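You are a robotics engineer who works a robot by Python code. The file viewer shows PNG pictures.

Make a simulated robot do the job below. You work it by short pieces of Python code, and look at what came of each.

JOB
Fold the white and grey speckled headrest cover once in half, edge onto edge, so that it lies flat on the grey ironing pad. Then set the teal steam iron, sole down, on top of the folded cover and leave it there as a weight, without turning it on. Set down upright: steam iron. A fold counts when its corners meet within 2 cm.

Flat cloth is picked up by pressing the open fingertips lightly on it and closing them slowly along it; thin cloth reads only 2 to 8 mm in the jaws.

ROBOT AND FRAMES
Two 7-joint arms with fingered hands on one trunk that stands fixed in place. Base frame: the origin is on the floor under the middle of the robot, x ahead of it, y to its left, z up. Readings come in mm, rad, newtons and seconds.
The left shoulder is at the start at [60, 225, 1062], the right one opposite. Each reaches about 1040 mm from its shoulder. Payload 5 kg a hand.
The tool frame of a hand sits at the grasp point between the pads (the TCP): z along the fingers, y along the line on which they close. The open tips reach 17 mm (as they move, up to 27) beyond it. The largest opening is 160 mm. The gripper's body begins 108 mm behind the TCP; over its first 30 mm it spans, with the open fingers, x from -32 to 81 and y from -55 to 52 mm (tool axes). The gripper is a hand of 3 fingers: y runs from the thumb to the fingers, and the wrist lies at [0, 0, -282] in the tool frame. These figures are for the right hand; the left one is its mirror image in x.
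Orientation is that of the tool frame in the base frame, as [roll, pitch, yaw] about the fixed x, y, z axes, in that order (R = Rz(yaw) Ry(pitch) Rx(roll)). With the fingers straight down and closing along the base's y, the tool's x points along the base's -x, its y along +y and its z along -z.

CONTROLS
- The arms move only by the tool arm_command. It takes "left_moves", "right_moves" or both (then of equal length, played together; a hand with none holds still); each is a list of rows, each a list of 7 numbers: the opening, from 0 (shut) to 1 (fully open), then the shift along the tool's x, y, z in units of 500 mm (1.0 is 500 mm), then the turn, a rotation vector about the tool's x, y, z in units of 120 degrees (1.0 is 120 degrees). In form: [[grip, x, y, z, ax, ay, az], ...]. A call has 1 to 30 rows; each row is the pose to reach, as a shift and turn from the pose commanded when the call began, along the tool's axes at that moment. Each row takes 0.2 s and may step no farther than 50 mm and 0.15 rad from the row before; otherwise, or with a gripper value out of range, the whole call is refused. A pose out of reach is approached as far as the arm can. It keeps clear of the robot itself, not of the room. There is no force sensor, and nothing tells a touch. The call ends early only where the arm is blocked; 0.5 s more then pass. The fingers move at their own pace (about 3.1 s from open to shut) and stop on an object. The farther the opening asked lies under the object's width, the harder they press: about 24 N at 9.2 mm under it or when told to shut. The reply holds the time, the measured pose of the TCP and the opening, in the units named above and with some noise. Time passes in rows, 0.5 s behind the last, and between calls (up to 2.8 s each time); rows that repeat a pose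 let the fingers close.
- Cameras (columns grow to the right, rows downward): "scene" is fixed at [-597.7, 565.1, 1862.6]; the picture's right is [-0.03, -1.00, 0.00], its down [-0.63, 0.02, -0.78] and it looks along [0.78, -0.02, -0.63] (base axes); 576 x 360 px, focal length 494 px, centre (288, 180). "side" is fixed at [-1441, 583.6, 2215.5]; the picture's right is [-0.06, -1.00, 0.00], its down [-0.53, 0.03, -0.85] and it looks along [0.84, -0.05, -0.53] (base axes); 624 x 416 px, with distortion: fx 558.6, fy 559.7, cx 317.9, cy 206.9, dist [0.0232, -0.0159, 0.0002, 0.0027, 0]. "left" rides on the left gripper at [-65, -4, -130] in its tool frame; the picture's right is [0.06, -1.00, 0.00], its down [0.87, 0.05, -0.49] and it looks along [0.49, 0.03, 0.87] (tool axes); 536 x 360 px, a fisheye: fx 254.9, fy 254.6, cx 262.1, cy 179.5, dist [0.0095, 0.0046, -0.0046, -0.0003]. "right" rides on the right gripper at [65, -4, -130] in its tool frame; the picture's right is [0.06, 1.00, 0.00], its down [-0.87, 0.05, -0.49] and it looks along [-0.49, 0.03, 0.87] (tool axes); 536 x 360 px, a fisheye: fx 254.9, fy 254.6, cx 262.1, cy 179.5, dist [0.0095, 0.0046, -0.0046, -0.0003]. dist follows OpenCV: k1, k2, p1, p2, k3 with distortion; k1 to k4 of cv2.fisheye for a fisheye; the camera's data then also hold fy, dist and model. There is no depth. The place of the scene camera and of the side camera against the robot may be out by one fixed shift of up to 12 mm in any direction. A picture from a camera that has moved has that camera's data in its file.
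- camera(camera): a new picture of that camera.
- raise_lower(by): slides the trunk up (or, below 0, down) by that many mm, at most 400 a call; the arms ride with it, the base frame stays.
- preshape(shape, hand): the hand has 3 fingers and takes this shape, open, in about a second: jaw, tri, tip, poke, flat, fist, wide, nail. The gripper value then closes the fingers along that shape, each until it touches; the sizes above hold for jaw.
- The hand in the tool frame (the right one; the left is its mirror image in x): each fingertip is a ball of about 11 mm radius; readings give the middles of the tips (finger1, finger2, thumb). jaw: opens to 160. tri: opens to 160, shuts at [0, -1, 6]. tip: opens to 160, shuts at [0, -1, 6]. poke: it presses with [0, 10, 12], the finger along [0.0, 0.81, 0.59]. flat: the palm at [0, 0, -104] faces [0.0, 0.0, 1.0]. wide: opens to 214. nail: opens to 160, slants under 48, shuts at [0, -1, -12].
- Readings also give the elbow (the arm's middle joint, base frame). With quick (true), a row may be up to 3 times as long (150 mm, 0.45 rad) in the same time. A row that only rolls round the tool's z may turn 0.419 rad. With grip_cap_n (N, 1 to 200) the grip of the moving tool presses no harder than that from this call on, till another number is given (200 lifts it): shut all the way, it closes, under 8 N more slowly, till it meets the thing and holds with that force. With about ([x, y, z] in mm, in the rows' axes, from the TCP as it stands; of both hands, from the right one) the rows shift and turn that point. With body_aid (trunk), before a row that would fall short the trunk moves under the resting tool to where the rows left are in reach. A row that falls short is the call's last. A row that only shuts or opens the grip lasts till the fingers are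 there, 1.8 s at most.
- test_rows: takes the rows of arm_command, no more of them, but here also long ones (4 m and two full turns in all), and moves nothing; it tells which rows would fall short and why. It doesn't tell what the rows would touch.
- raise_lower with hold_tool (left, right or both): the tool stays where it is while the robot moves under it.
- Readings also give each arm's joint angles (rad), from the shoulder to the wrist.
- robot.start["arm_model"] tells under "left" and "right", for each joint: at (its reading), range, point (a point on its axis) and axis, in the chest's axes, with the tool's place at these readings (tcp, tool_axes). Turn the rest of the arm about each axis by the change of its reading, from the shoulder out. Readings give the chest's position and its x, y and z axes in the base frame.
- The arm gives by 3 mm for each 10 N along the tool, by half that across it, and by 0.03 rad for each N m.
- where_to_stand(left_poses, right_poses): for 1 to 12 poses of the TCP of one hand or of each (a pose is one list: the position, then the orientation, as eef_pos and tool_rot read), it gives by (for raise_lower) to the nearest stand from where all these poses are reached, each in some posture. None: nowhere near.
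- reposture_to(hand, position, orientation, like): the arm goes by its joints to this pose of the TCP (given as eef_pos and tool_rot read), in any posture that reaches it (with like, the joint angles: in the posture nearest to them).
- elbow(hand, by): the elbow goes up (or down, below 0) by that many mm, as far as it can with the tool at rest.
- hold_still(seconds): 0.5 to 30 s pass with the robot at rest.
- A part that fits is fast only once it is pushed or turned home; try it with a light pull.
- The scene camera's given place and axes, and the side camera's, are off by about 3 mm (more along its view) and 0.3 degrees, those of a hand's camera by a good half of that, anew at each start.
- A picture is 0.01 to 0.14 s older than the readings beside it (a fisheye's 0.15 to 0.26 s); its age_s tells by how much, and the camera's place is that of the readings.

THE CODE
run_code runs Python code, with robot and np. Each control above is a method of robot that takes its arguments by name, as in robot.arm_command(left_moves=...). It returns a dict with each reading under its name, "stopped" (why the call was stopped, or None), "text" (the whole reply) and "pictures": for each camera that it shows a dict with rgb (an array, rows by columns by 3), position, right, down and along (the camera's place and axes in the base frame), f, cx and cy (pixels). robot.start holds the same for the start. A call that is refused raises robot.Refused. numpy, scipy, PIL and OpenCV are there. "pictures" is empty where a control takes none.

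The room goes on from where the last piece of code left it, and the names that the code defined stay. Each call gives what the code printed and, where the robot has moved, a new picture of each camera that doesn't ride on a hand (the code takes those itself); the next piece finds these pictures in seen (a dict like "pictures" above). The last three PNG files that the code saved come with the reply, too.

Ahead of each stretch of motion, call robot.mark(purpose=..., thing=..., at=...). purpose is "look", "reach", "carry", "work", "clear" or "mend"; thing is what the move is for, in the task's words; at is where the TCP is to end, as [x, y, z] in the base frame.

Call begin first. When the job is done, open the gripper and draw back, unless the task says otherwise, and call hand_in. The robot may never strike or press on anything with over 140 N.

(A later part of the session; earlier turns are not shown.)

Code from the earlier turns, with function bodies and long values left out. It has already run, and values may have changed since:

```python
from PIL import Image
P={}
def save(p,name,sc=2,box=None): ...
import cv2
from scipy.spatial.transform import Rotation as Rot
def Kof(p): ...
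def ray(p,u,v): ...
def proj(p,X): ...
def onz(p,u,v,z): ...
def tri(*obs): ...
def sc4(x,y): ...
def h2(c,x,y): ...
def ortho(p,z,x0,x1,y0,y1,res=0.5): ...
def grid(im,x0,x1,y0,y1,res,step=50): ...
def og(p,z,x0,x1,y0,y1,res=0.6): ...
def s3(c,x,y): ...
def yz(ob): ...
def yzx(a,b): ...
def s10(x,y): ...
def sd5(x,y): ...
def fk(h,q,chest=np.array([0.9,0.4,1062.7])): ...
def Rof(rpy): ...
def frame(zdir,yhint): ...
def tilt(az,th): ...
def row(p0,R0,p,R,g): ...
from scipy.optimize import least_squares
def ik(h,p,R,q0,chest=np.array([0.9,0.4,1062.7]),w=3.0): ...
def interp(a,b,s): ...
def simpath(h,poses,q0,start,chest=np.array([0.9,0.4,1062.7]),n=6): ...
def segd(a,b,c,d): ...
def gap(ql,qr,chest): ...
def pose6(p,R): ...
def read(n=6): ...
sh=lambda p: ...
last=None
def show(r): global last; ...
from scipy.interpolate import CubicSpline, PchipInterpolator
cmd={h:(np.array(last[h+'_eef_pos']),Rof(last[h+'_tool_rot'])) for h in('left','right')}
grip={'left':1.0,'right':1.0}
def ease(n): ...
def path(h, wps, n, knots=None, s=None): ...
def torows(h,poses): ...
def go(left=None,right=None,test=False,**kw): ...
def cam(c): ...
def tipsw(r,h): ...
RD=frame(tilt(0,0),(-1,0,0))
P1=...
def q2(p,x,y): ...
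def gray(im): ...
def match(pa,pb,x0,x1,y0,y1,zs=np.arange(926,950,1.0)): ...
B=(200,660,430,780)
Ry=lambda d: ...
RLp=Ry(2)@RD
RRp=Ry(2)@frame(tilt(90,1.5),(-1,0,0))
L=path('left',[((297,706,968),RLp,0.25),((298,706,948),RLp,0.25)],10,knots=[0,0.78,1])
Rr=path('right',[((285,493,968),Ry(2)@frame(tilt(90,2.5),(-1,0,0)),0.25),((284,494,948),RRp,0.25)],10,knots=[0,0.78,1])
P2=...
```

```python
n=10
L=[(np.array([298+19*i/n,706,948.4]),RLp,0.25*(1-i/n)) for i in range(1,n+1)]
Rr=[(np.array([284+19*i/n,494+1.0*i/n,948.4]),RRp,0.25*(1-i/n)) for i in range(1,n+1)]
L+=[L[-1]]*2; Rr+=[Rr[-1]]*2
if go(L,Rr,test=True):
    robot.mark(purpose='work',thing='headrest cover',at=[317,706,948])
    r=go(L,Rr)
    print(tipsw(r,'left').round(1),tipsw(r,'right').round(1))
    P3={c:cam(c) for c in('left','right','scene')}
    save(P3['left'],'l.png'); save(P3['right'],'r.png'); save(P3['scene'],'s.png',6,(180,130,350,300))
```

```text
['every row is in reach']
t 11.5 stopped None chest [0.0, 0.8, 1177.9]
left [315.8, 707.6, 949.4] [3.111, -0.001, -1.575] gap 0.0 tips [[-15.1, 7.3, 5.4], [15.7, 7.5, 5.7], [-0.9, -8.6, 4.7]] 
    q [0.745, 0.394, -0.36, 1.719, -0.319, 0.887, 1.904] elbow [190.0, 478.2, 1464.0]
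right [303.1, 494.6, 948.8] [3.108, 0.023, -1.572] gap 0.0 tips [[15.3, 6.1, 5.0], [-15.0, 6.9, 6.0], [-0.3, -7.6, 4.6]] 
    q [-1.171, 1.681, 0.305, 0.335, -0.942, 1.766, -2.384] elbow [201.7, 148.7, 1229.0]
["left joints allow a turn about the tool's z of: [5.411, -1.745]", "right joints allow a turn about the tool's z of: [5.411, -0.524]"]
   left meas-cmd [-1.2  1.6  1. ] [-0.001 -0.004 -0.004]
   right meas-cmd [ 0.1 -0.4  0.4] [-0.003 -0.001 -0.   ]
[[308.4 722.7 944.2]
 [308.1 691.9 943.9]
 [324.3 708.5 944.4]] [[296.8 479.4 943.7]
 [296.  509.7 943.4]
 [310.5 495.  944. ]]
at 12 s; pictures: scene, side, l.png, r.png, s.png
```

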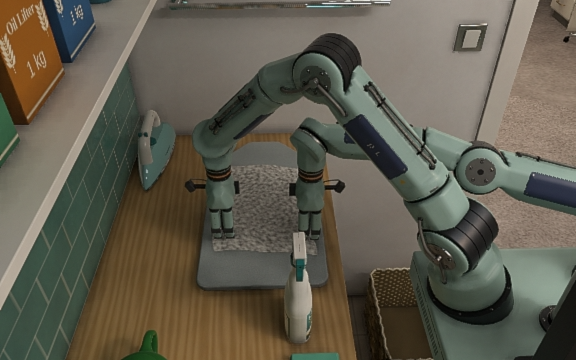

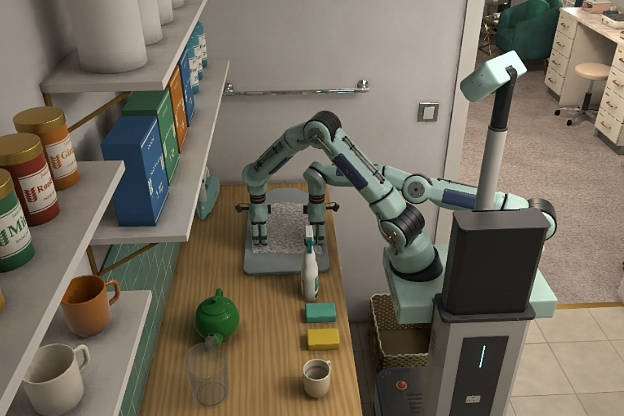

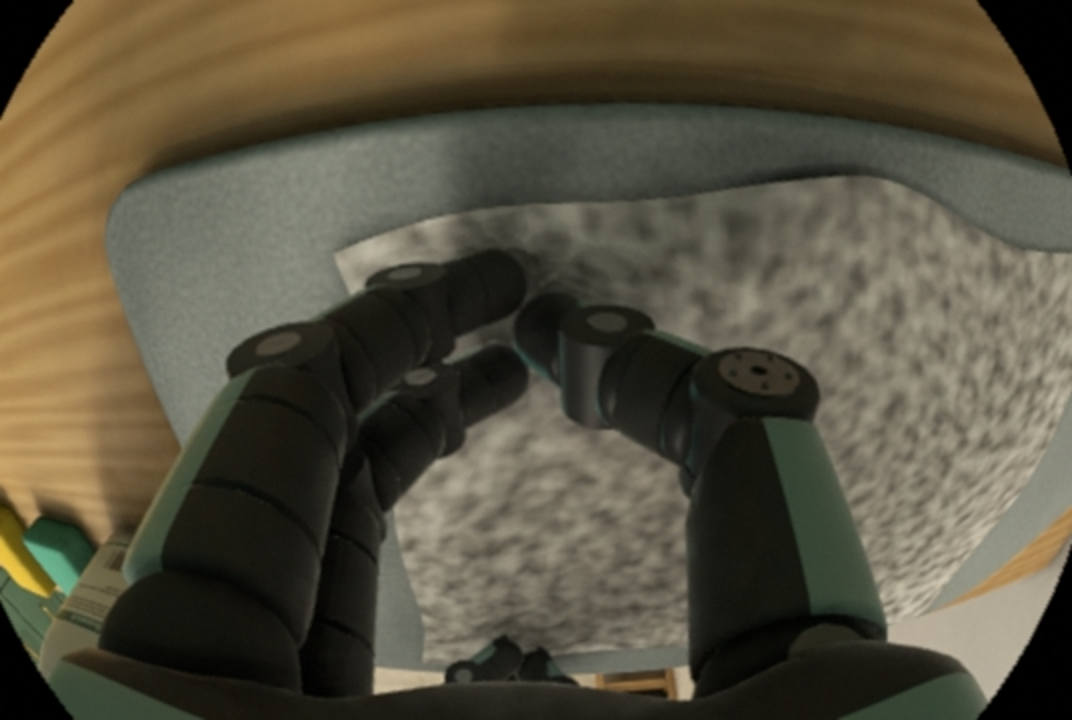

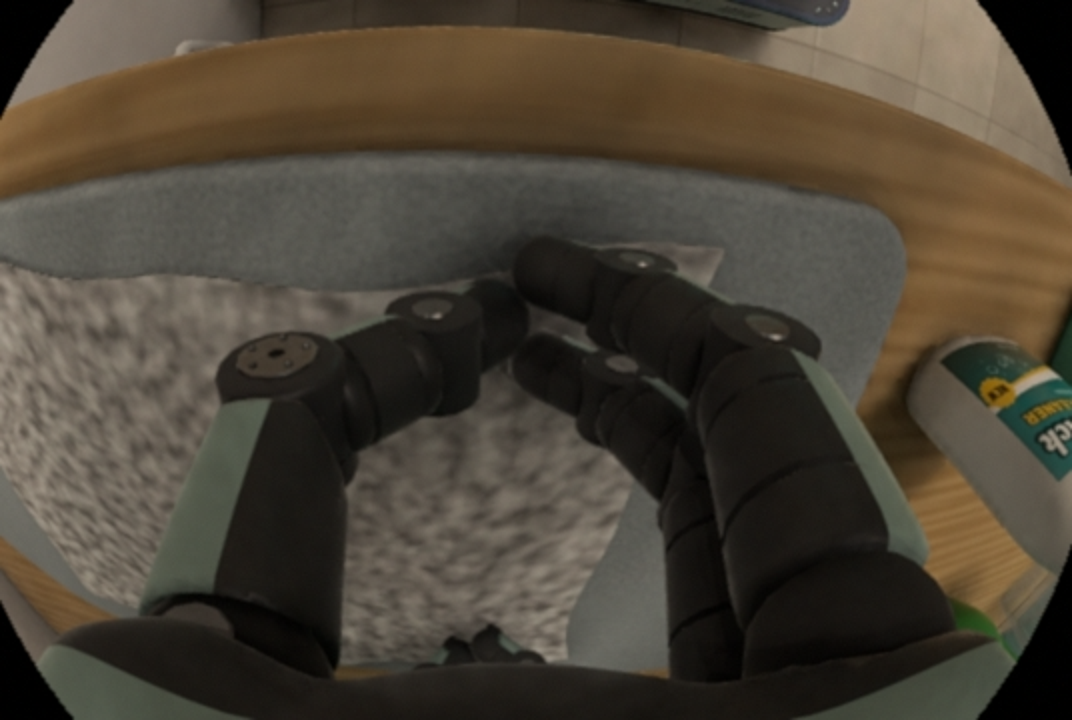

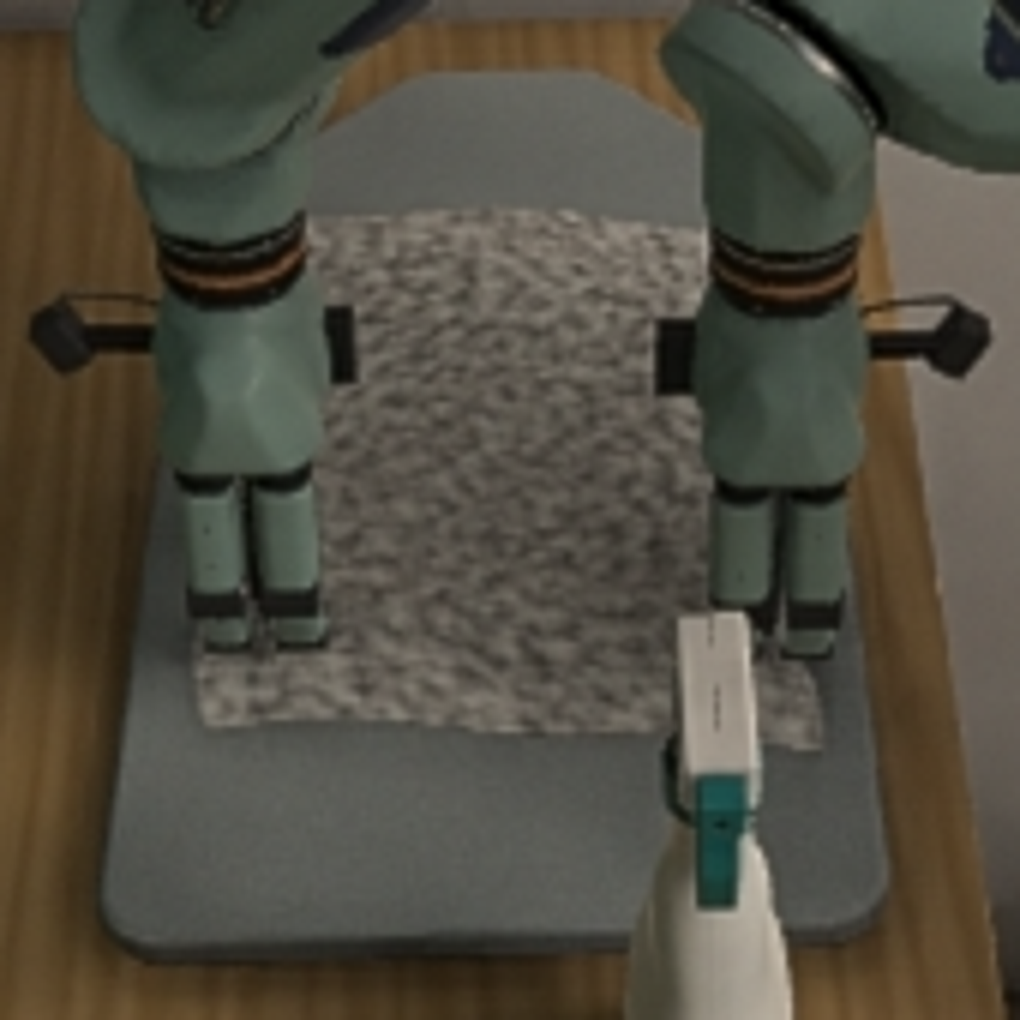

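```python
B=(220,400,640,770)
a=np.hstack([og(p['left'],933.5,*B,0.3) for p in(P1,P2,P3)]); Image.fromarray(a).save('a.png')
B=(220,400,440,570)
a=np.hstack([og(p['right'],933.5,*B,0.3) for p in(P1,P2,P3)]); Image.fromarray(a).save('b.png')
print(r['text'])
```

```text
t: 11.5
left_eef_pos: [315.8, 707.6, 949.4]
left_tool_rot: [3.111, -0.001, -1.575]
left_finger_gap: 0.0
left_shape: jaw
left_fingertips: [[-15.1, 7.3, 5.4], [15.7, 7.5, 5.7], [-0.9, -8.6, 4.7]]
left_joint angles: [0.745, 0.394, -0.36, 1.719, -0.319, 0.887, 1.904]
left_elbow: [190.0, 478.2, 1464.0]
right_eef_pos: [303.1, 494.6, 948.8]
right_tool_rot: [3.108, 0.023, -1.572]
right_finger_gap: 0.0
right_shape: jaw
right_fingertips: [[15.3, 6.1, 5.0], [-15.0, 6.9, 6.0], [-0.3, -7.6, 4.6]]
right_joint angles: [-1.171, 1.681, 0.305, 0.335, -0.942, 1.766, -2.384]
right_elbow: [201.7, 148.7, 1229.0]
left joints allow a turn about the tool's z of: [5.411, -1.745]
right joints allow a turn about the tool's z of: [5.411, -0.524]
trunk travel left (down, up): [-565.0, 25.0]
chest position: [0.0, 0.8, 1177.9]
chest axes: [[1.0, 0.0001, 0.0001], [-0.0001, 1.0, -0.0002], [-0.0001, 0.0002, 1.0]]
at 12 s; pictures: a.png, b.png
```

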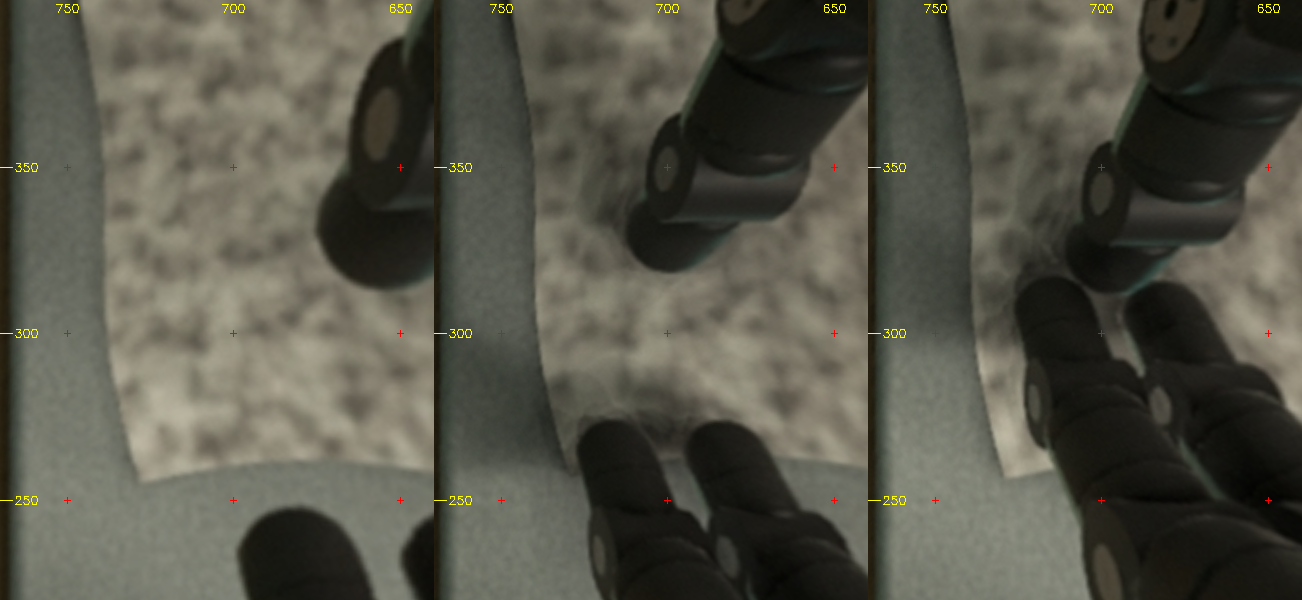

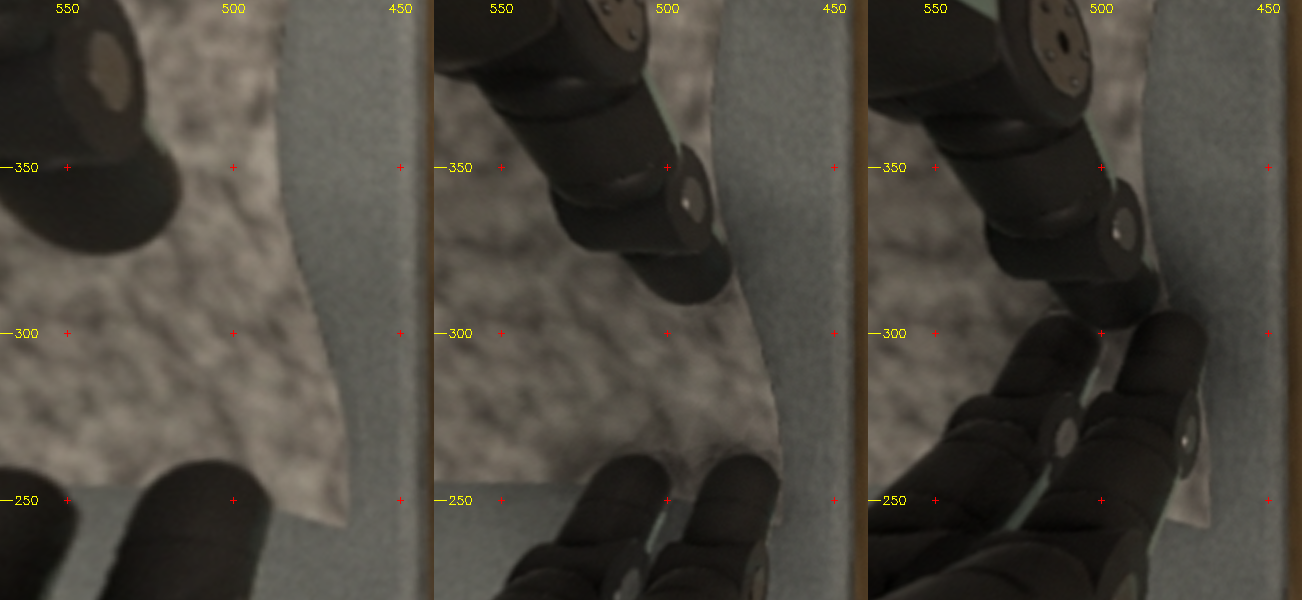

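```python
L=path('left',[((317,706,963),RLp,0.0)],4)
Rr=path('right',[((302,493,963),Ry(2)@frame(tilt(90,3),(-1,0,0)),0.0)],4)
if go(L,Rr,test=True):
    robot.mark(purpose='work',thing='headrest cover',at=[317,706,963])
    r=go(L,Rr)
    print(tipsw(r,'left').round(1),tipsw(r,'right').round(1))
    P4={c:cam(c) for c in('left','right','scene')}
    save(P4['left'],'l.png'); save(P4['right'],'r.png'); save(P4['scene'],'s.png',6,(180,130,350,300))
```

```text
['every row is in reach']
t 13.0 stopped None chest [0.2, 1.0, 1177.9]
left [315.7, 706.5, 964.5] [3.111, -0.002, -1.575] gap 0.0 tips [[-14.8, 3.9, 4.8], [14.8, 4.3, 4.6], [-0.1, -5.2, 3.2]] 
    q [0.733, 0.372, -0.367, 1.714, -0.335, 0.923, 1.897] elbow [185.0, 470.7, 1475.9]
right [302.4, 491.0, 963.7] [3.109, 0.049, -1.573] gap 0.0 tips [[15.1, 4.8, 4.1], [-15.0, 3.5, 4.5], [0.2, -3.8, 3.3]] 
    q [-1.133, 1.569, 0.335, 0.545, -0.911, 1.623, -2.276] elbow [218.8, 131.7, 1268.1]
["left joints allow a turn about the tool's z of: [5.236, -1.571]", "right joints allow a turn about the tool's z of: [5.585, -0.698]"]
   left meas-cmd [-1.3  0.5  1.5] [-0.002 -0.004 -0.004]
   right meas-cmd [ 0.4 -2.   0.7] [-0.003 -0.002 -0.   ]
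[[311.7 721.3 959.8]
 [311.2 691.7 960.1]
 [320.8 706.6 961.1]] [[297.4 476.1 959. ]
 [298.8 506.2 960.1]
 [306.1 491.  960.3]]
at 13 s; pictures: scene, side, l.png, r.png, s.png
```

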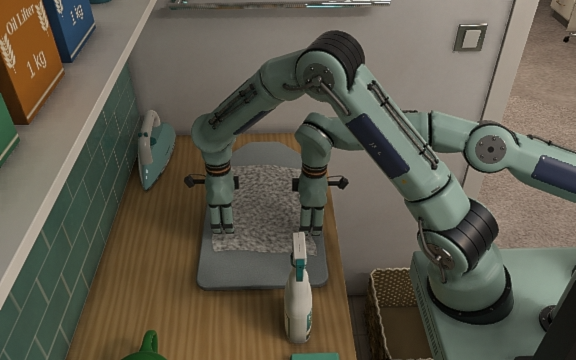

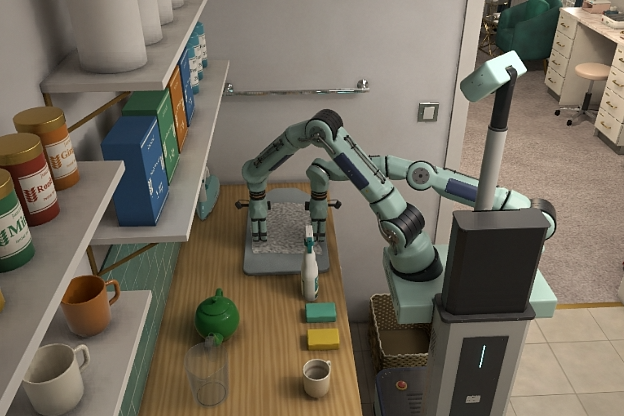

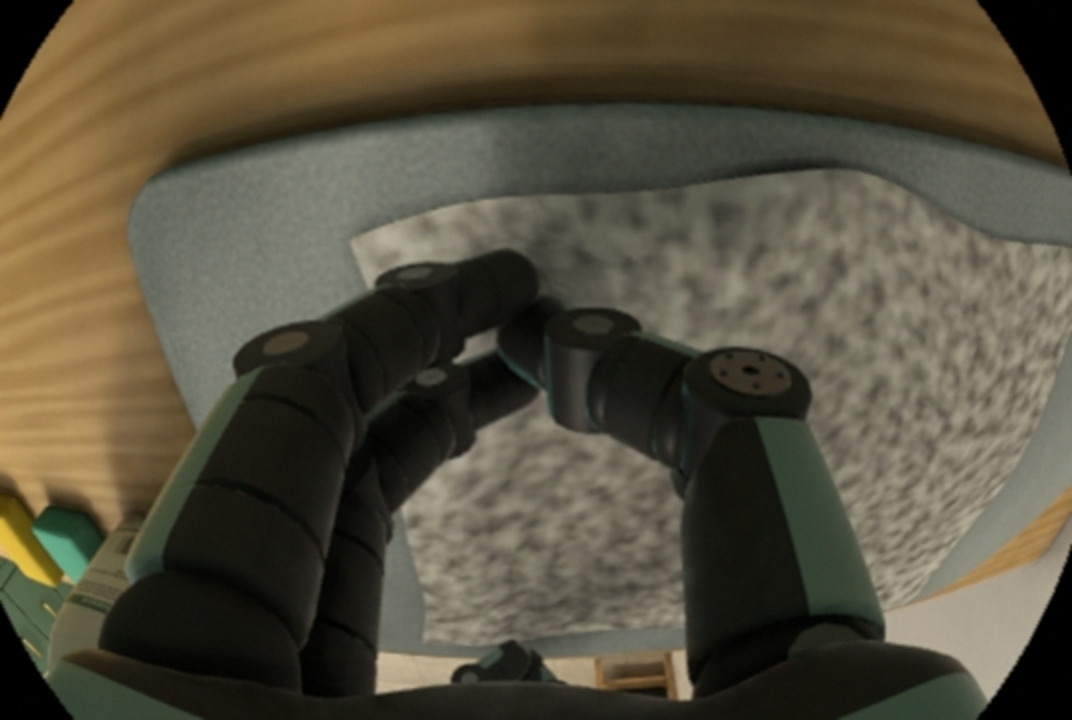

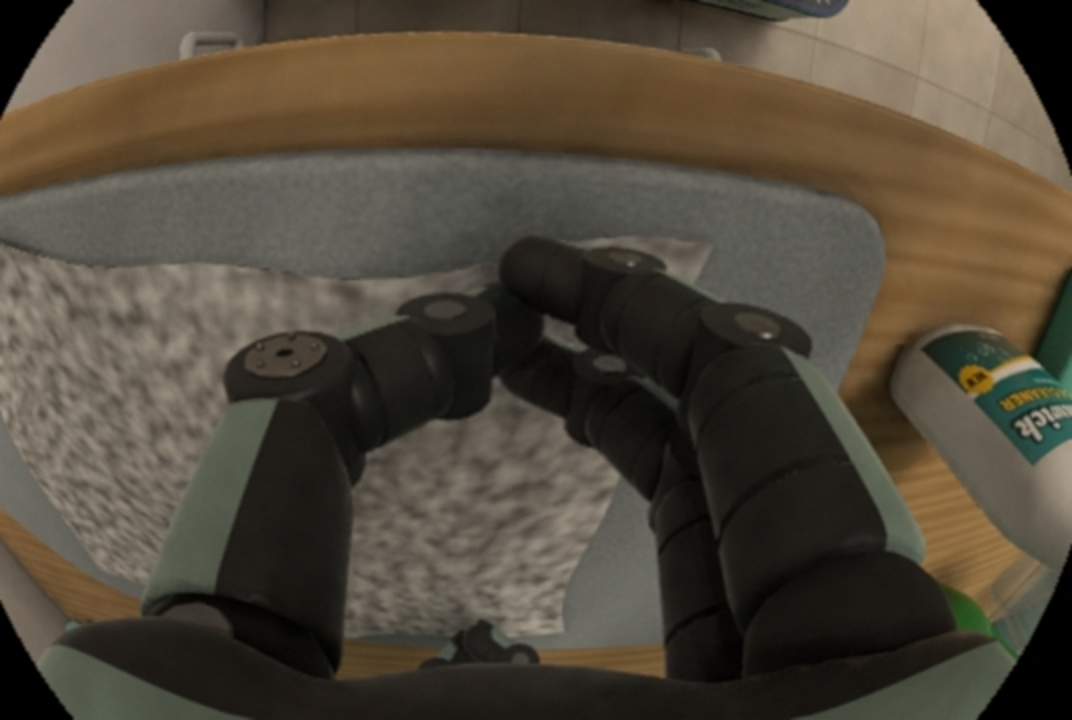

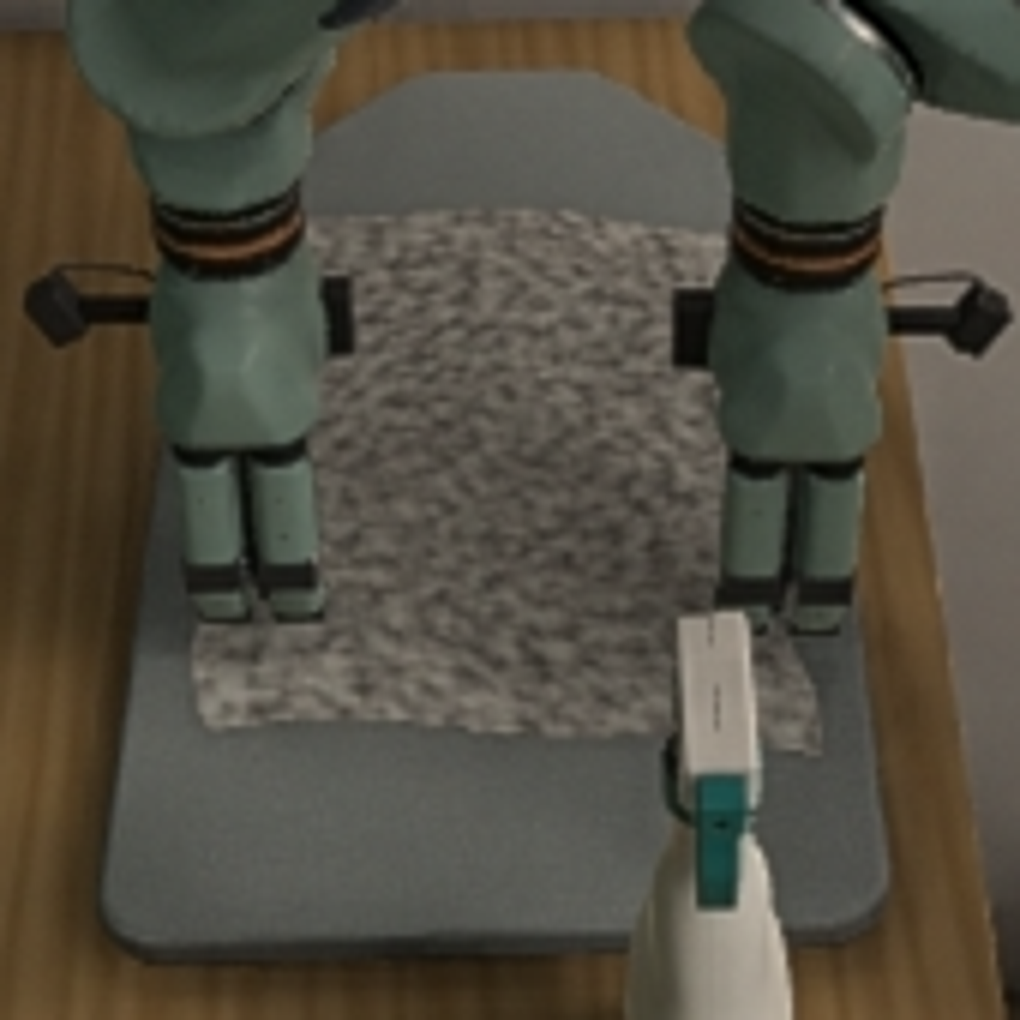

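```python
pics=[('left',P['left']),('left',P1['left']),('left',P2['left']),('left',P3['left']),('left',P4['left']),('right',P1['right']),('right',P2['right']),('right',P3['right']),('right',P4['right'])]
z0=932.5; res=0.5; BB=(240,620,460,750)
O=[gray(ortho(p,z0,*BB,res)) for _,p in pics]
Braw=[cv2.cvtColor(ortho(p,z0,*BB,res),cv2.COLOR_RGB2GRAY) for _,p in pics]
obs=[]
hw=24; sr=18
for i in range(len(pics)):
  for j in range(i+1,len(pics)):
    c=0
    for r0 in range(hw+sr,O[0].shape[0]-hw-sr,40):
      for c0 in range(hw+sr,O[0].shape[1]-hw-sr,40):
        X=np.array([BB[1]-r0*res,BB[3]-c0*res,z0])
        if not(275<X[0]<585 and 502<X[1]<716): continue
        if Braw[i][r0-hw-8:r0+hw+8,c0-hw-8:c0+hw+8].min()<50 or Braw[j][r0-hw-8:r0+hw+8,c0-hw-8:c0+hw+8].min()<50: continue
        m=cv2.matchTemplate(O[j][r0-hw-sr:r0+hw+sr+1,c0-hw-sr:c0+hw+sr+1],O[i][r0-hw:r0+hw+1,c0-hw:c0+hw+1],cv2.TM_CCOEFF_NORMED)
        a,b=np.unravel_index(m.argmax(),m.shape)
        if m.max()<0.88 or a in(0,2*sr) or b in(0,2*sr): continue
        da=0.5*(m[a-1,b]-m[a+1,b])/(m[a-1,b]-2*m[a,b]+m[a+1,b]); db=0.5*(m[a,b-1]-m[a,b+1])/(m[a,b-1]-2*m[a,b]+m[a,b+1])
        Y=X-np.array([(a+da-sr)*res,(b+db-sr)*res,0])
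        obs.append((i,j,X,Y)); c+=1
print(len(obs))
Rc=[np.stack([p['right'],p['down'],p['along']],1) for _,p in pics]; Oc=[np.array(p['position']) for _,p in pics]
I=np.array([o[0] for o in obs]);J=np.array([o[1] for o in obs])
DI=np.array([Rc[o[0]].T@(o[2]-Oc[o[0]]) for o in obs]); DJ=np.array([Rc[o[1]].T@(o[3]-Oc[o[1]]) for o in obs])
def unpack(x):
    Rs=[];Os=[]
    for k,(h,p) in enumerate(pics):
        m=x[1:7] if h=='left' else x[7:13]; e=x[13+6*k:19+6*k]
        Rs.append(Rot.from_rotvec(e[3:]*0.0012).as_matrix()@Rc[k]@Rot.from_rotvec(m[3:]*0.003).as_matrix()); Os.append(Oc[k]+Rc[k]@m[:3]*1.5+e[:3]*0.6)
    return np.array(Rs),np.array(Os)
def f(x):
    Rs,Os=unpack(x); z=x[0]
    def hit(K,D):
        d=np.einsum('nij,nj->ni',Rs[K],D); o=Os[K]; return (o+d*((z-o[:,2])/d[:,2])[:,None])[:,:2]
    return np.r_[((hit(I,DI)-hit(J,DJ))/1.2).ravel(),x[1:]]
x0=np.zeros(13+6*len(pics)); x0[0]=z0
sol=least_squares(f,x0,loss='soft_l1'); C=np.linalg.inv(sol.jac.T@sol.jac)
print('z',sol.x[0],np.sqrt(C[0,0]),'mounts',sol.x[1:13].round(2),'rms',np.std(sol.fun[:2*len(obs)])*1.2)
Rs,Os=unpack(sol.x); print((Os-np.array(Oc)).round(1))
```

```text
2027
z 932.3919910873009 1.5797542832250366 mounts [ 1.    0.86  1.17  0.55  0.64 -0.63  0.58  0.65  0.29 -0.15  1.3   0.68] rms 0.5121797288348003
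[[-2.1 -1.4 -0.9]
 [ 1.6 -1.4 -2. ]
 [ 1.1 -2.3 -0.1]
 [ 1.8 -2.1 -1.3]
 [ 1.1 -2.8 -0.6]
 [-1.8  2.4 -1.3]
 [-1.7  2.   0.8]
 [-0.6  0.5  0.9]
 [ 1.4  0.3 -0.1]]
at 13 s; pictures: none, as the robot has not moved
```

```python
RRp=Ry(2)@frame(tilt(90,2.0),(-1,0,0))
g=0.275
L=path('left',[((300,705,958),RLp,g),((300,705,944),RLp,g)],10,knots=[0,0.55,1])
Rr=path('right',[((286,497,958),Ry(2)@frame(tilt(90,2.5),(-1,0,0)),g),((286,498,944),RRp,g)],10,knots=[0,0.55,1])
# open at the fingers' full pace from the first row
L=[(p,R,g) for p,R,_ in L]; Rr=[(p,R,g) for p,R,_ in Rr]
if go(L,Rr,test=True):
    robot.mark(purpose='mend',thing='headrest cover',at=[300,705,947])
    r=go(L,Rr)
    print(tipsw(r,'left').round(1),tipsw(r,'right').round(1))
    P5={c:cam(c) for c in('left','right','scene')}
    save(P5['left'],'l.png'); save(P5['right'],'r.png')
```

```text
['every row is in reach']
t 15.5 stopped None chest [0.7, -1.5, 1176.3]
left [299.6, 705.8, 949.0] [3.12, 0.004, -1.569] gap 43.9 tips [[-14.9, 32.0, 5.9], [14.9, 31.5, 6.2], [-0.3, -32.7, 5.2]] 
    q [0.764, 0.374, -0.368, 1.758, -0.297, 0.85, 1.88] elbow [179.9, 473.4, 1471.2]
right [286.3, 495.8, 948.7] [3.117, 0.034, -1.576] gap 43.1 tips [[14.8, 32.6, 6.6], [-14.1, 32.0, 5.9], [-0.1, -33.3, 4.0]] 
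    q [-1.169, 1.621, 0.321, 0.478, -0.916, 1.656, -2.279] elbow [206.0, 145.0, 1253.0]
["left joints allow a turn about the tool's z of: [5.411, -1.745]", "right joints allow a turn about the tool's z of: [5.411, -0.698]"]
   left meas-cmd [-0.4  0.8  5. ] [ 0.004 -0.013  0.002]
   right meas-cmd [ 0.3 -2.2  4.7] [-0.001 -0.01  -0.004]
[[267.5 720.7 943.9]
 [268.  690.9 943.4]
 [332.2 706.2 943.1]] [[253.5 481.4 942.4]
 [254.2 510.2 944.1]
 [319.5 495.9 943.9]]
at 15 s; pictures: scene, side, l.png, r.png
```

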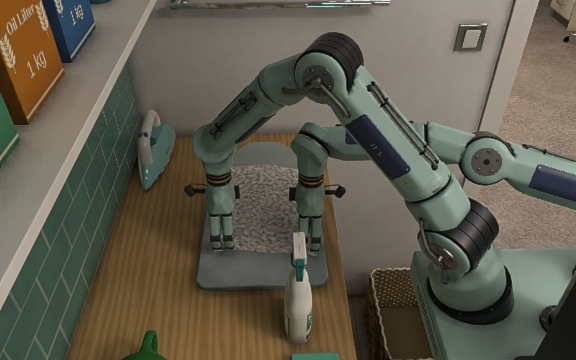

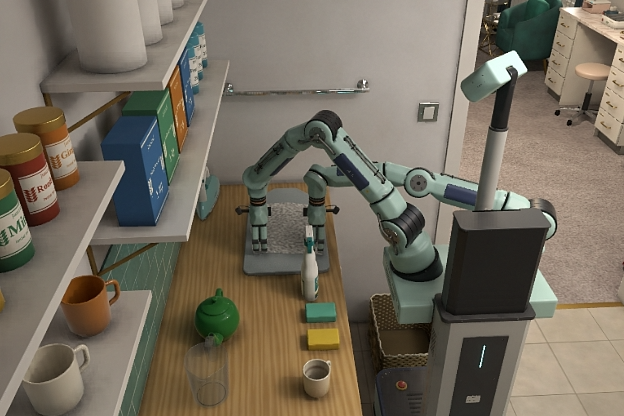

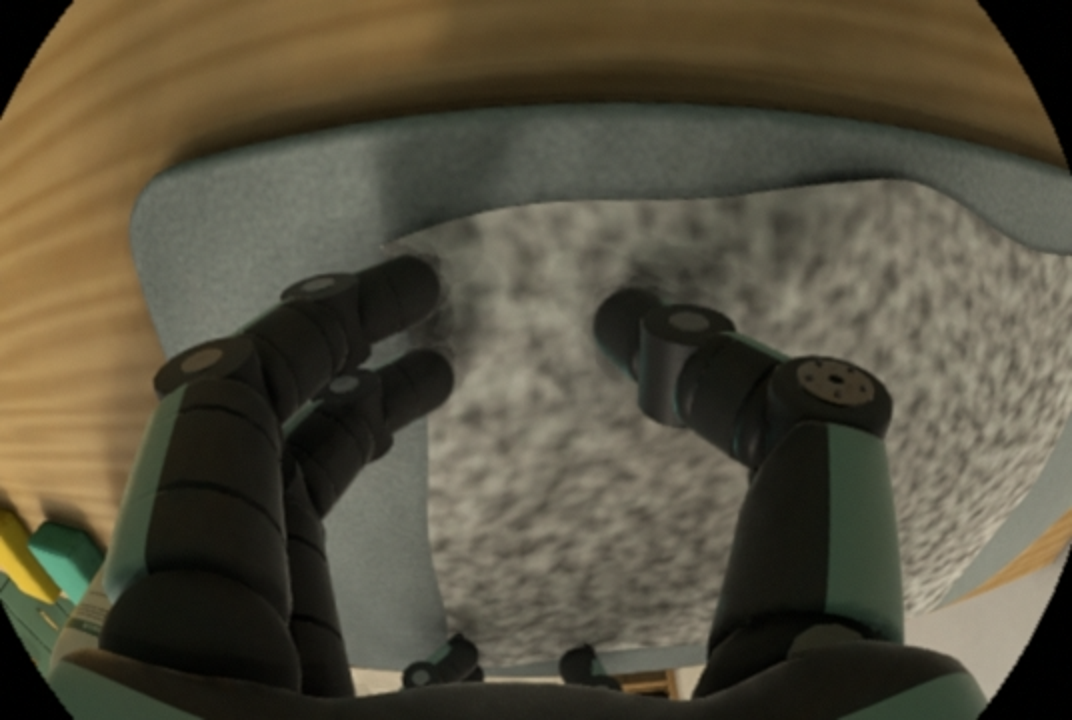

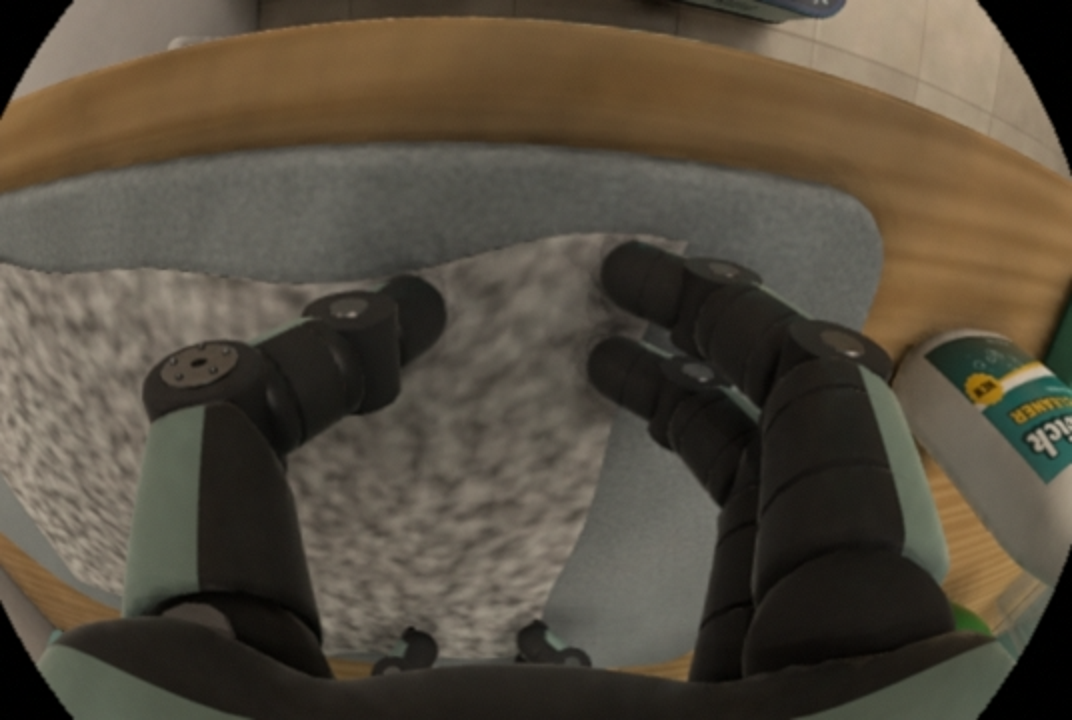

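```python
RLp=Ry(0.0)@RD; RRp=Ry(0.6)@frame(tilt(90,1.5),(-1,0,0))
L=[(np.array([300,705,944.]),Ry(1)@RD,g),(np.array([300,705,943.8]),RLp,g)]
Rr=[(np.array([286,498,944.]),Ry(1.3)@frame(tilt(90,1.75),(-1,0,0)),g),(np.array([286,498,943.8]),RRp,g)]
for i in range(1,6):
    gg=g-0.025*i
    L.append((np.array([300+1.7*i,705,943.8]),RLp,gg)); Rr.append((np.array([286+1.7*i,498,943.8]),RRp,gg))
if go(L,Rr,test=True):
    robot.mark(purpose='work',thing='headrest cover',at=[308,705,947])
    r=go(L,Rr)
    print(tipsw(r,'left').round(1),tipsw(r,'right').round(1))
    P6={c:cam(c) for c in('left','right','scene')}
    save(P6['left'],'l.png'); save(P6['right'],'r.png')
```

```text
['every row is in reach']
t 17.4 stopped None chest [0.5, -1.2, 1176.3]
left [306.6, 706.1, 948.0] [3.141, -0.006, -1.568] gap 17.4 tips [[-15.1, 16.3, 5.1], [15.1, 15.8, 4.1], [-0.5, -14.6, 1.7]] 
    q [0.778, 0.379, -0.354, 1.752, -0.265, 0.845, 1.862] elbow [178.8, 472.8, 1467.7]
right [292.5, 496.4, 946.4] [3.131, 0.029, -1.569] gap 17.7 tips [[14.9, 16.2, 3.0], [-15.1, 14.4, 4.3], [-0.3, -13.8, 1.4]] 
    q [-1.175, 1.641, 0.309, 0.436, -0.927, 1.682, -2.311] elbow [201.7, 148.6, 1241.4]
["left joints allow a turn about the tool's z of: [5.411, -1.745]", "right joints allow a turn about the tool's z of: [5.411, -0.698]"]
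   left meas-cmd [-1.9  1.1  4.2] [-0.006  0.001  0.003]
   right meas-cmd [-2.  -1.6  2.6] [0.003 0.    0.002]
[[290.3 721.1 942.8]
 [290.8 690.9 944. ]
 [321.2 706.6 946.3]] [[276.3 481.6 943.1]
 [278.  511.6 942.7]
 [306.3 496.8 944.9]]
at 17 s; pictures: scene, side, l.png, r.png
```

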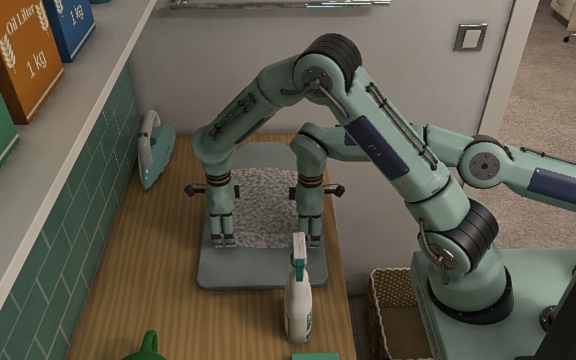

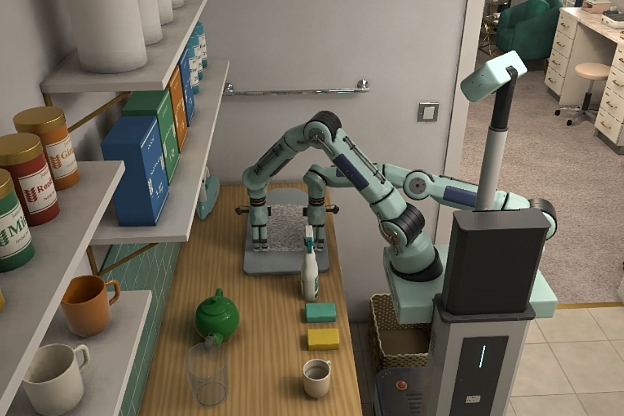

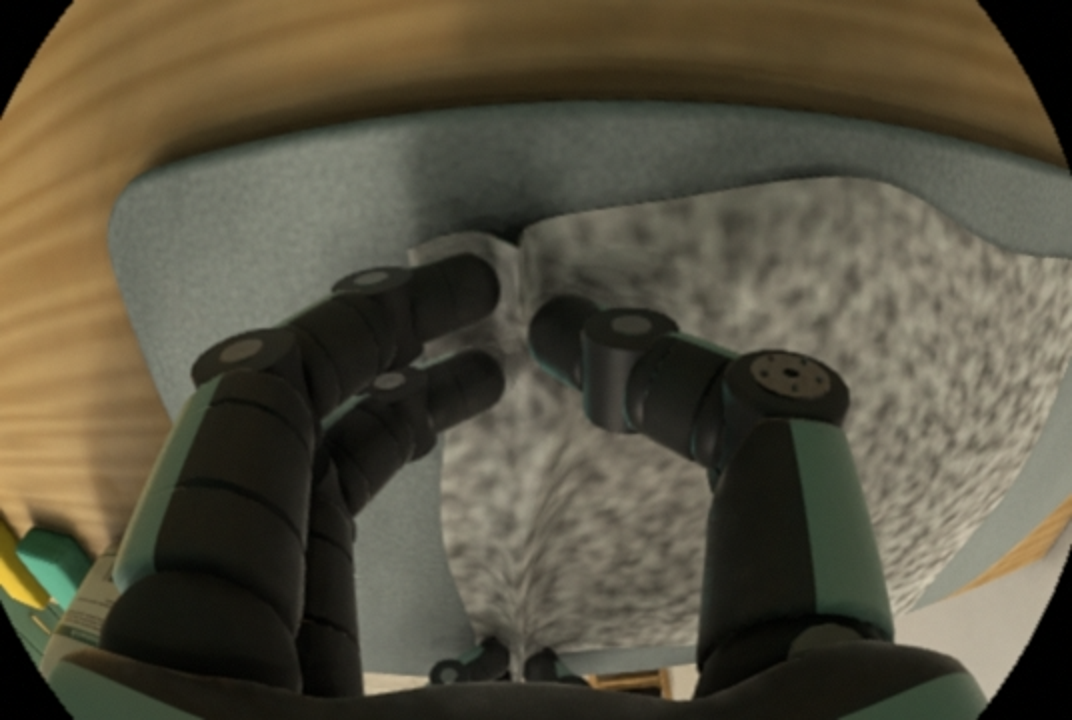

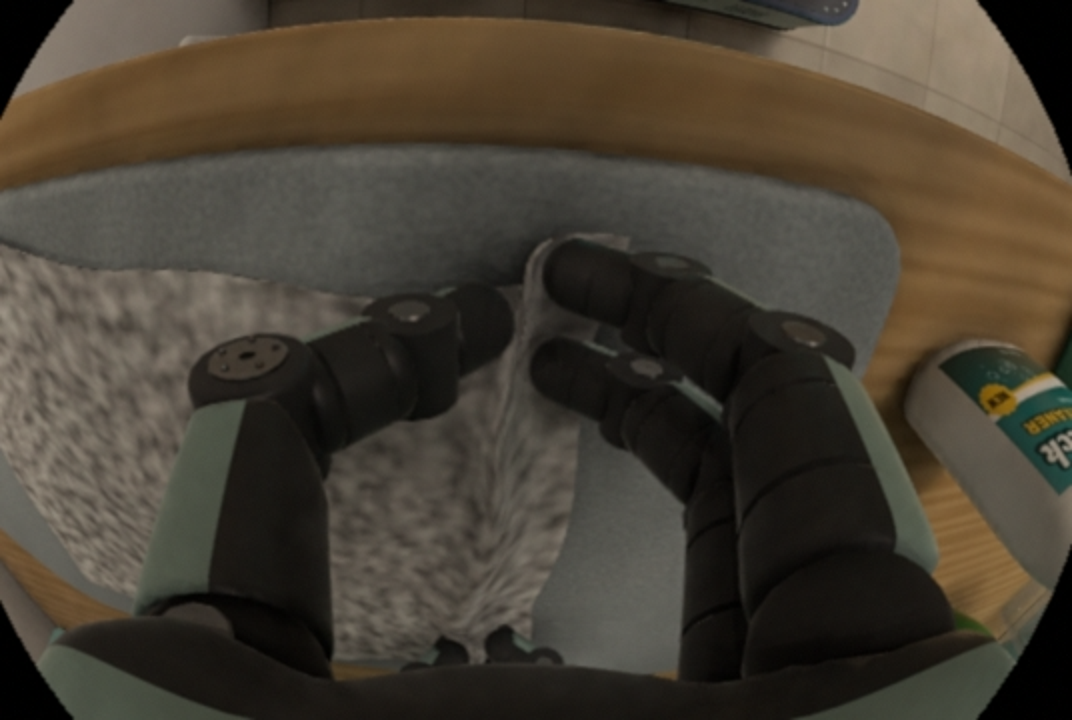

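```python
L=[];Rr=[]
for i in range(1,7):
    gg=max(0,0.15-0.025*i)
    L.append((np.array([308.5+1.0*i,705,943.8]),RLp,gg)); Rr.append((np.array([294.5+1.0*i,498,943.6]),RRp,gg))
L+=[L[-1]]*2; Rr+=[Rr[-1]]*2
robot.mark(purpose='work',thing='headrest cover',at=[314,705,947])
r=go(L,Rr)
print(tipsw(r,'left').round(1),tipsw(r,'right').round(1))
P7={c:cam(c) for c in('left','right','scene')}
save(P7['left'],'l.png'); save(P7['right'],'r.png'); save(P7['scene'],'s.png',6,(180,130,350,300))
```

```text
t 19.3 stopped None chest [0.4, -1.3, 1176.2]
left [313.5, 705.3, 948.4] [3.141, -0.008, -1.569] gap 9.1 tips [[-15.2, 11.3, 4.7], [15.1, 14.9, 5.0], [-0.6, -6.6, 0.8]] 
    q [0.766, 0.384, -0.356, 1.738, -0.271, 0.859, 1.869] elbow [181.5, 475.8, 1466.9]
right [298.9, 497.4, 947.3] [3.131, 0.027, -1.57] gap 8.5 tips [[14.7, 11.9, 4.3], [-15.4, 10.1, 4.4], [0.2, -10.0, 2.4]] 
    q [-1.178, 1.663, 0.3, 0.382, -0.934, 1.717, -2.344] elbow [200.2, 152.0, 1231.9]
["left joints allow a turn about the tool's z of: [5.411, -1.745]", "right joints allow a turn about the tool's z of: [5.411, -0.698]"]
   left meas-cmd [-1.   0.3  4.6] [-0.008  0.001  0.002]
   right meas-cmd [-1.6 -0.6  3.7] [0.001 0.    0.001]
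[[302.2 720.4 943.6]
 [298.6 690.1 943.5]
 [320.1 705.9 947.6]] [[287.  482.8 942.7]
 [288.7 512.9 943.4]
 [308.9 497.3 944.8]]
at 19 s; pictures: scene, side, l.png, r.png, s.png
```

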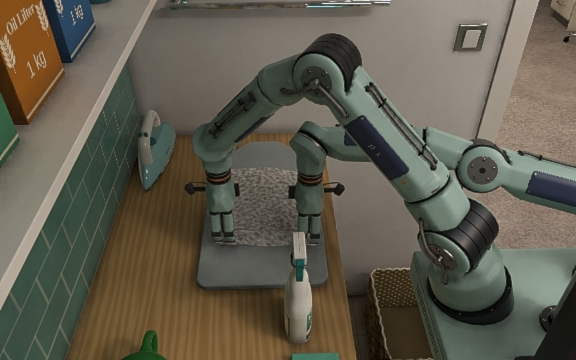

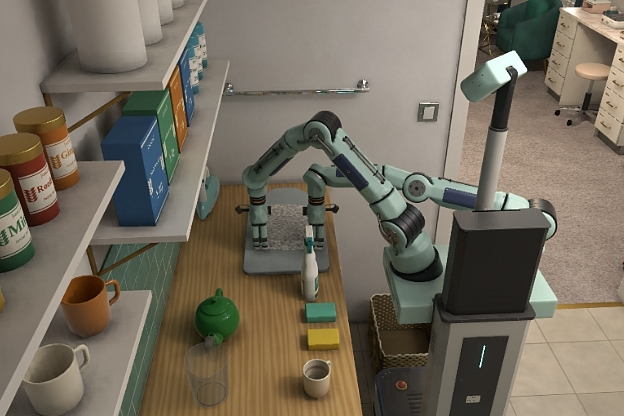

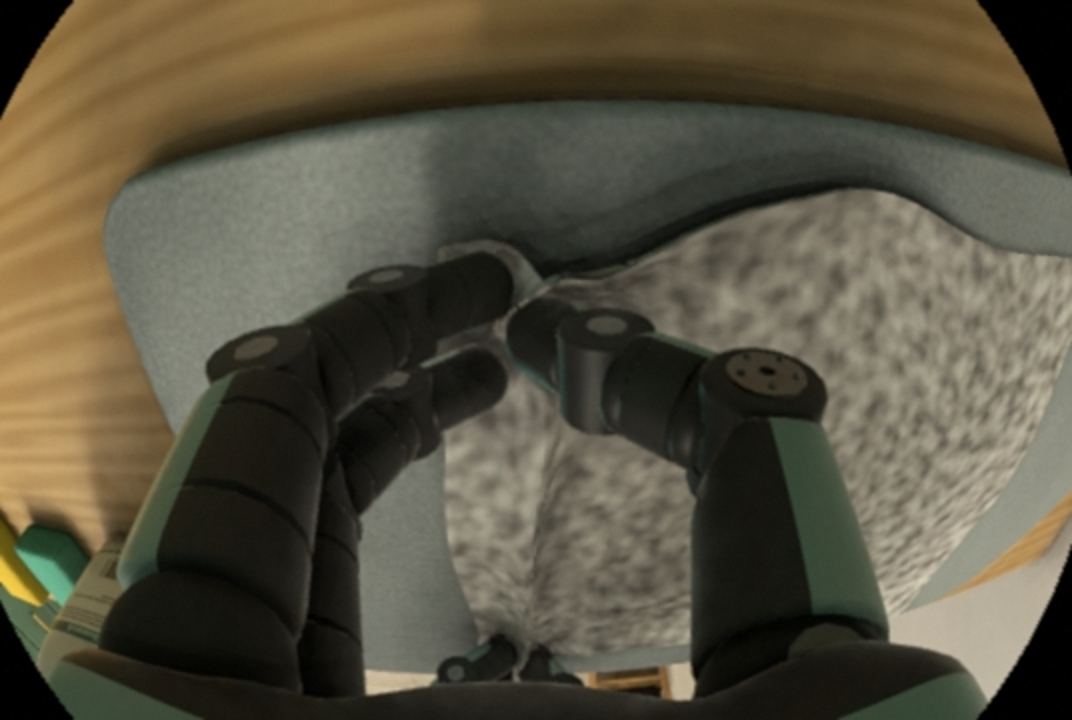

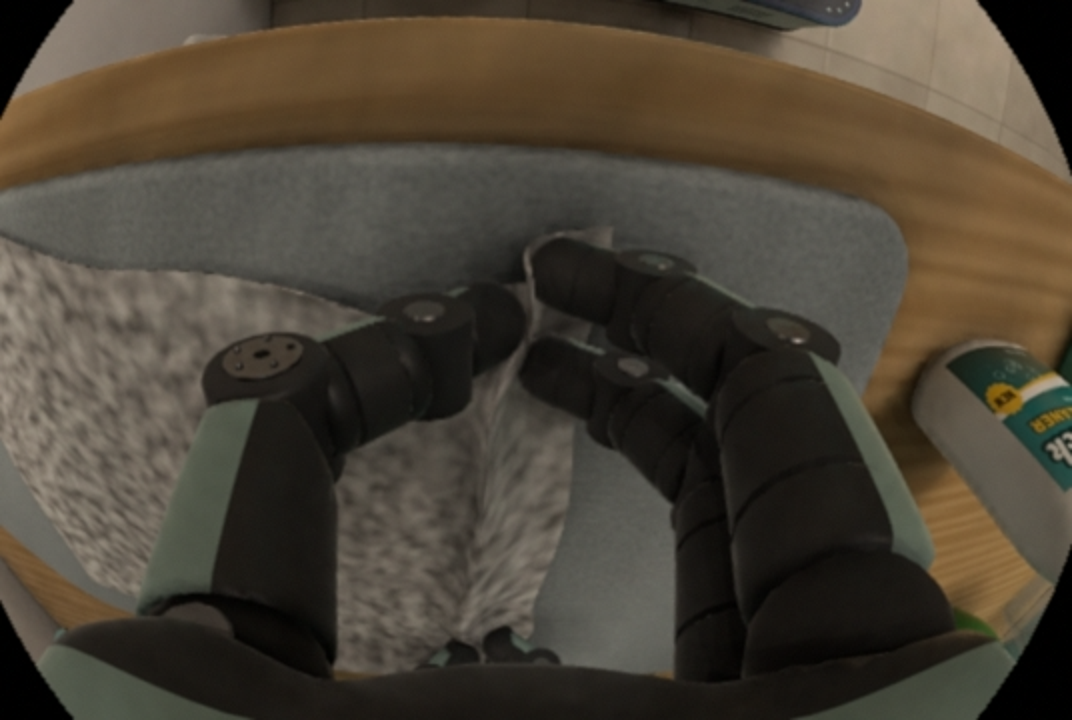

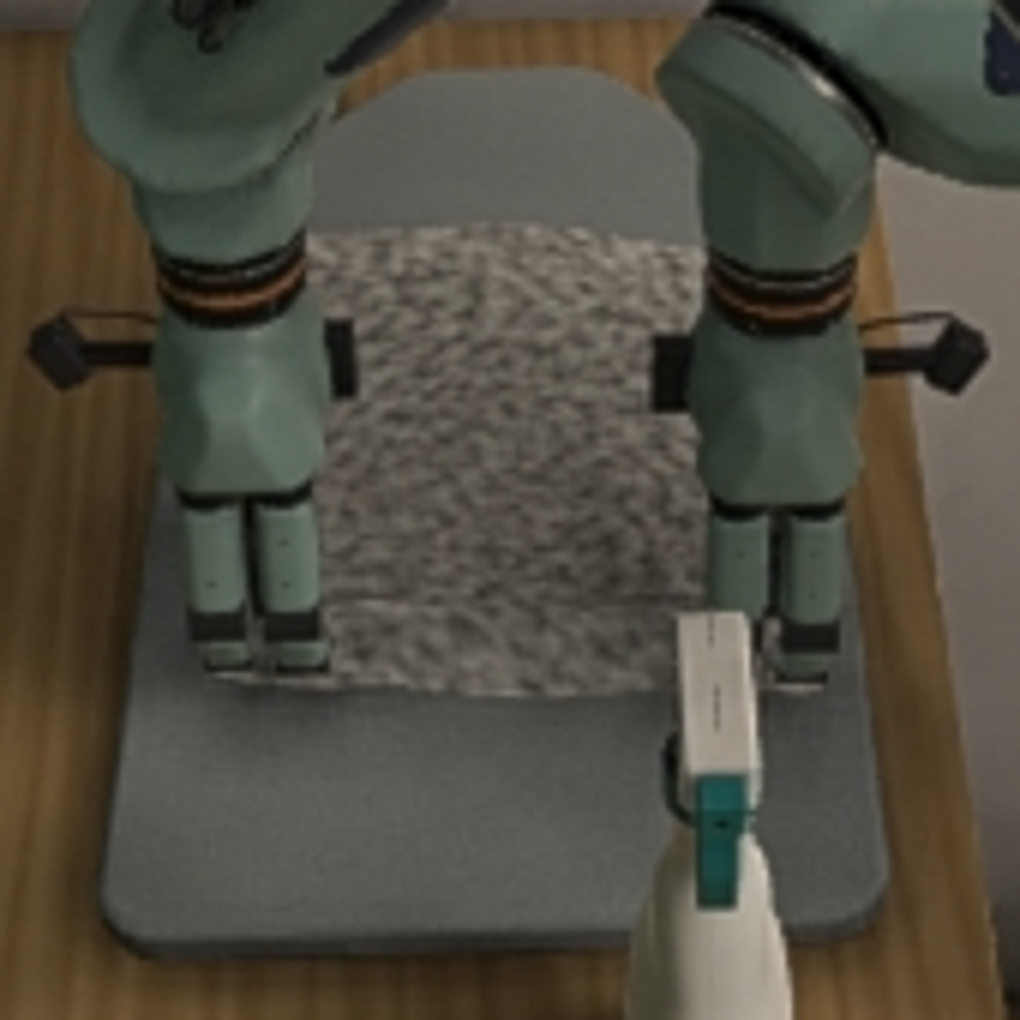

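```python
RT=lambda th: frame(tilt(90,th),(-1,0,0))
L=path('left',[((325,705,985),RD,0),((368,704,1020),RD,0),((420,703,1032),RD,0)],12)
Rr=path('right',[((311,497,985),RT(7),0),((354,495.5,1020),RT(14),0),((406,494,1032),RT(19),0)],12)
if go(L,Rr,test=True):
    robot.mark(purpose='work',thing='headrest cover',at=[420,703,1032])
    r=go(L,Rr)
    P8={c:cam(c) for c in('left','right','scene','side')}
    save(P8['left'],'l.png'); save(P8['right'],'r.png'); save(P8['scene'],'s.png',6,(180,130,350,300))
```

```text
['every row is in reach']
t 22.1 stopped None chest [1.0, -0.3, 1177.2]
left [420.4, 703.4, 1032.5] [-3.14, -0.005, -1.571] gap 0.0 tips [[-15.0, 10.7, 6.5], [14.9, 3.1, 2.8], [-0.5, -5.9, 2.6]] 
    q [0.606, 0.412, -0.332, 1.457, -0.424, 1.199, 1.957] elbow [211.5, 460.9, 1469.3]
right [405.3, 492.4, 1032.0] [3.141, 0.332, -1.57] gap 7.2 tips [[14.3, 10.4, 3.4], [-15.3, 9.5, 5.2], [0.4, -8.5, 1.7]] 
    q [-0.918, 1.365, 0.415, 0.805, -0.827, 1.25, -2.224] elbow [290.2, 68.3, 1332.8]
["left joints allow a turn about the tool's z of: [5.236, -1.745]", "right joints allow a turn about the tool's z of: [5.76, -0.873]"]
   left meas-cmd [0.4 0.4 0.5] [-0.005 -0.002 -0.   ]
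   right meas-cmd [-0.7 -1.6  0. ] [0.    0.001 0.001]
at 22 s; pictures: scene, side, l.png, r.png, s.png
```

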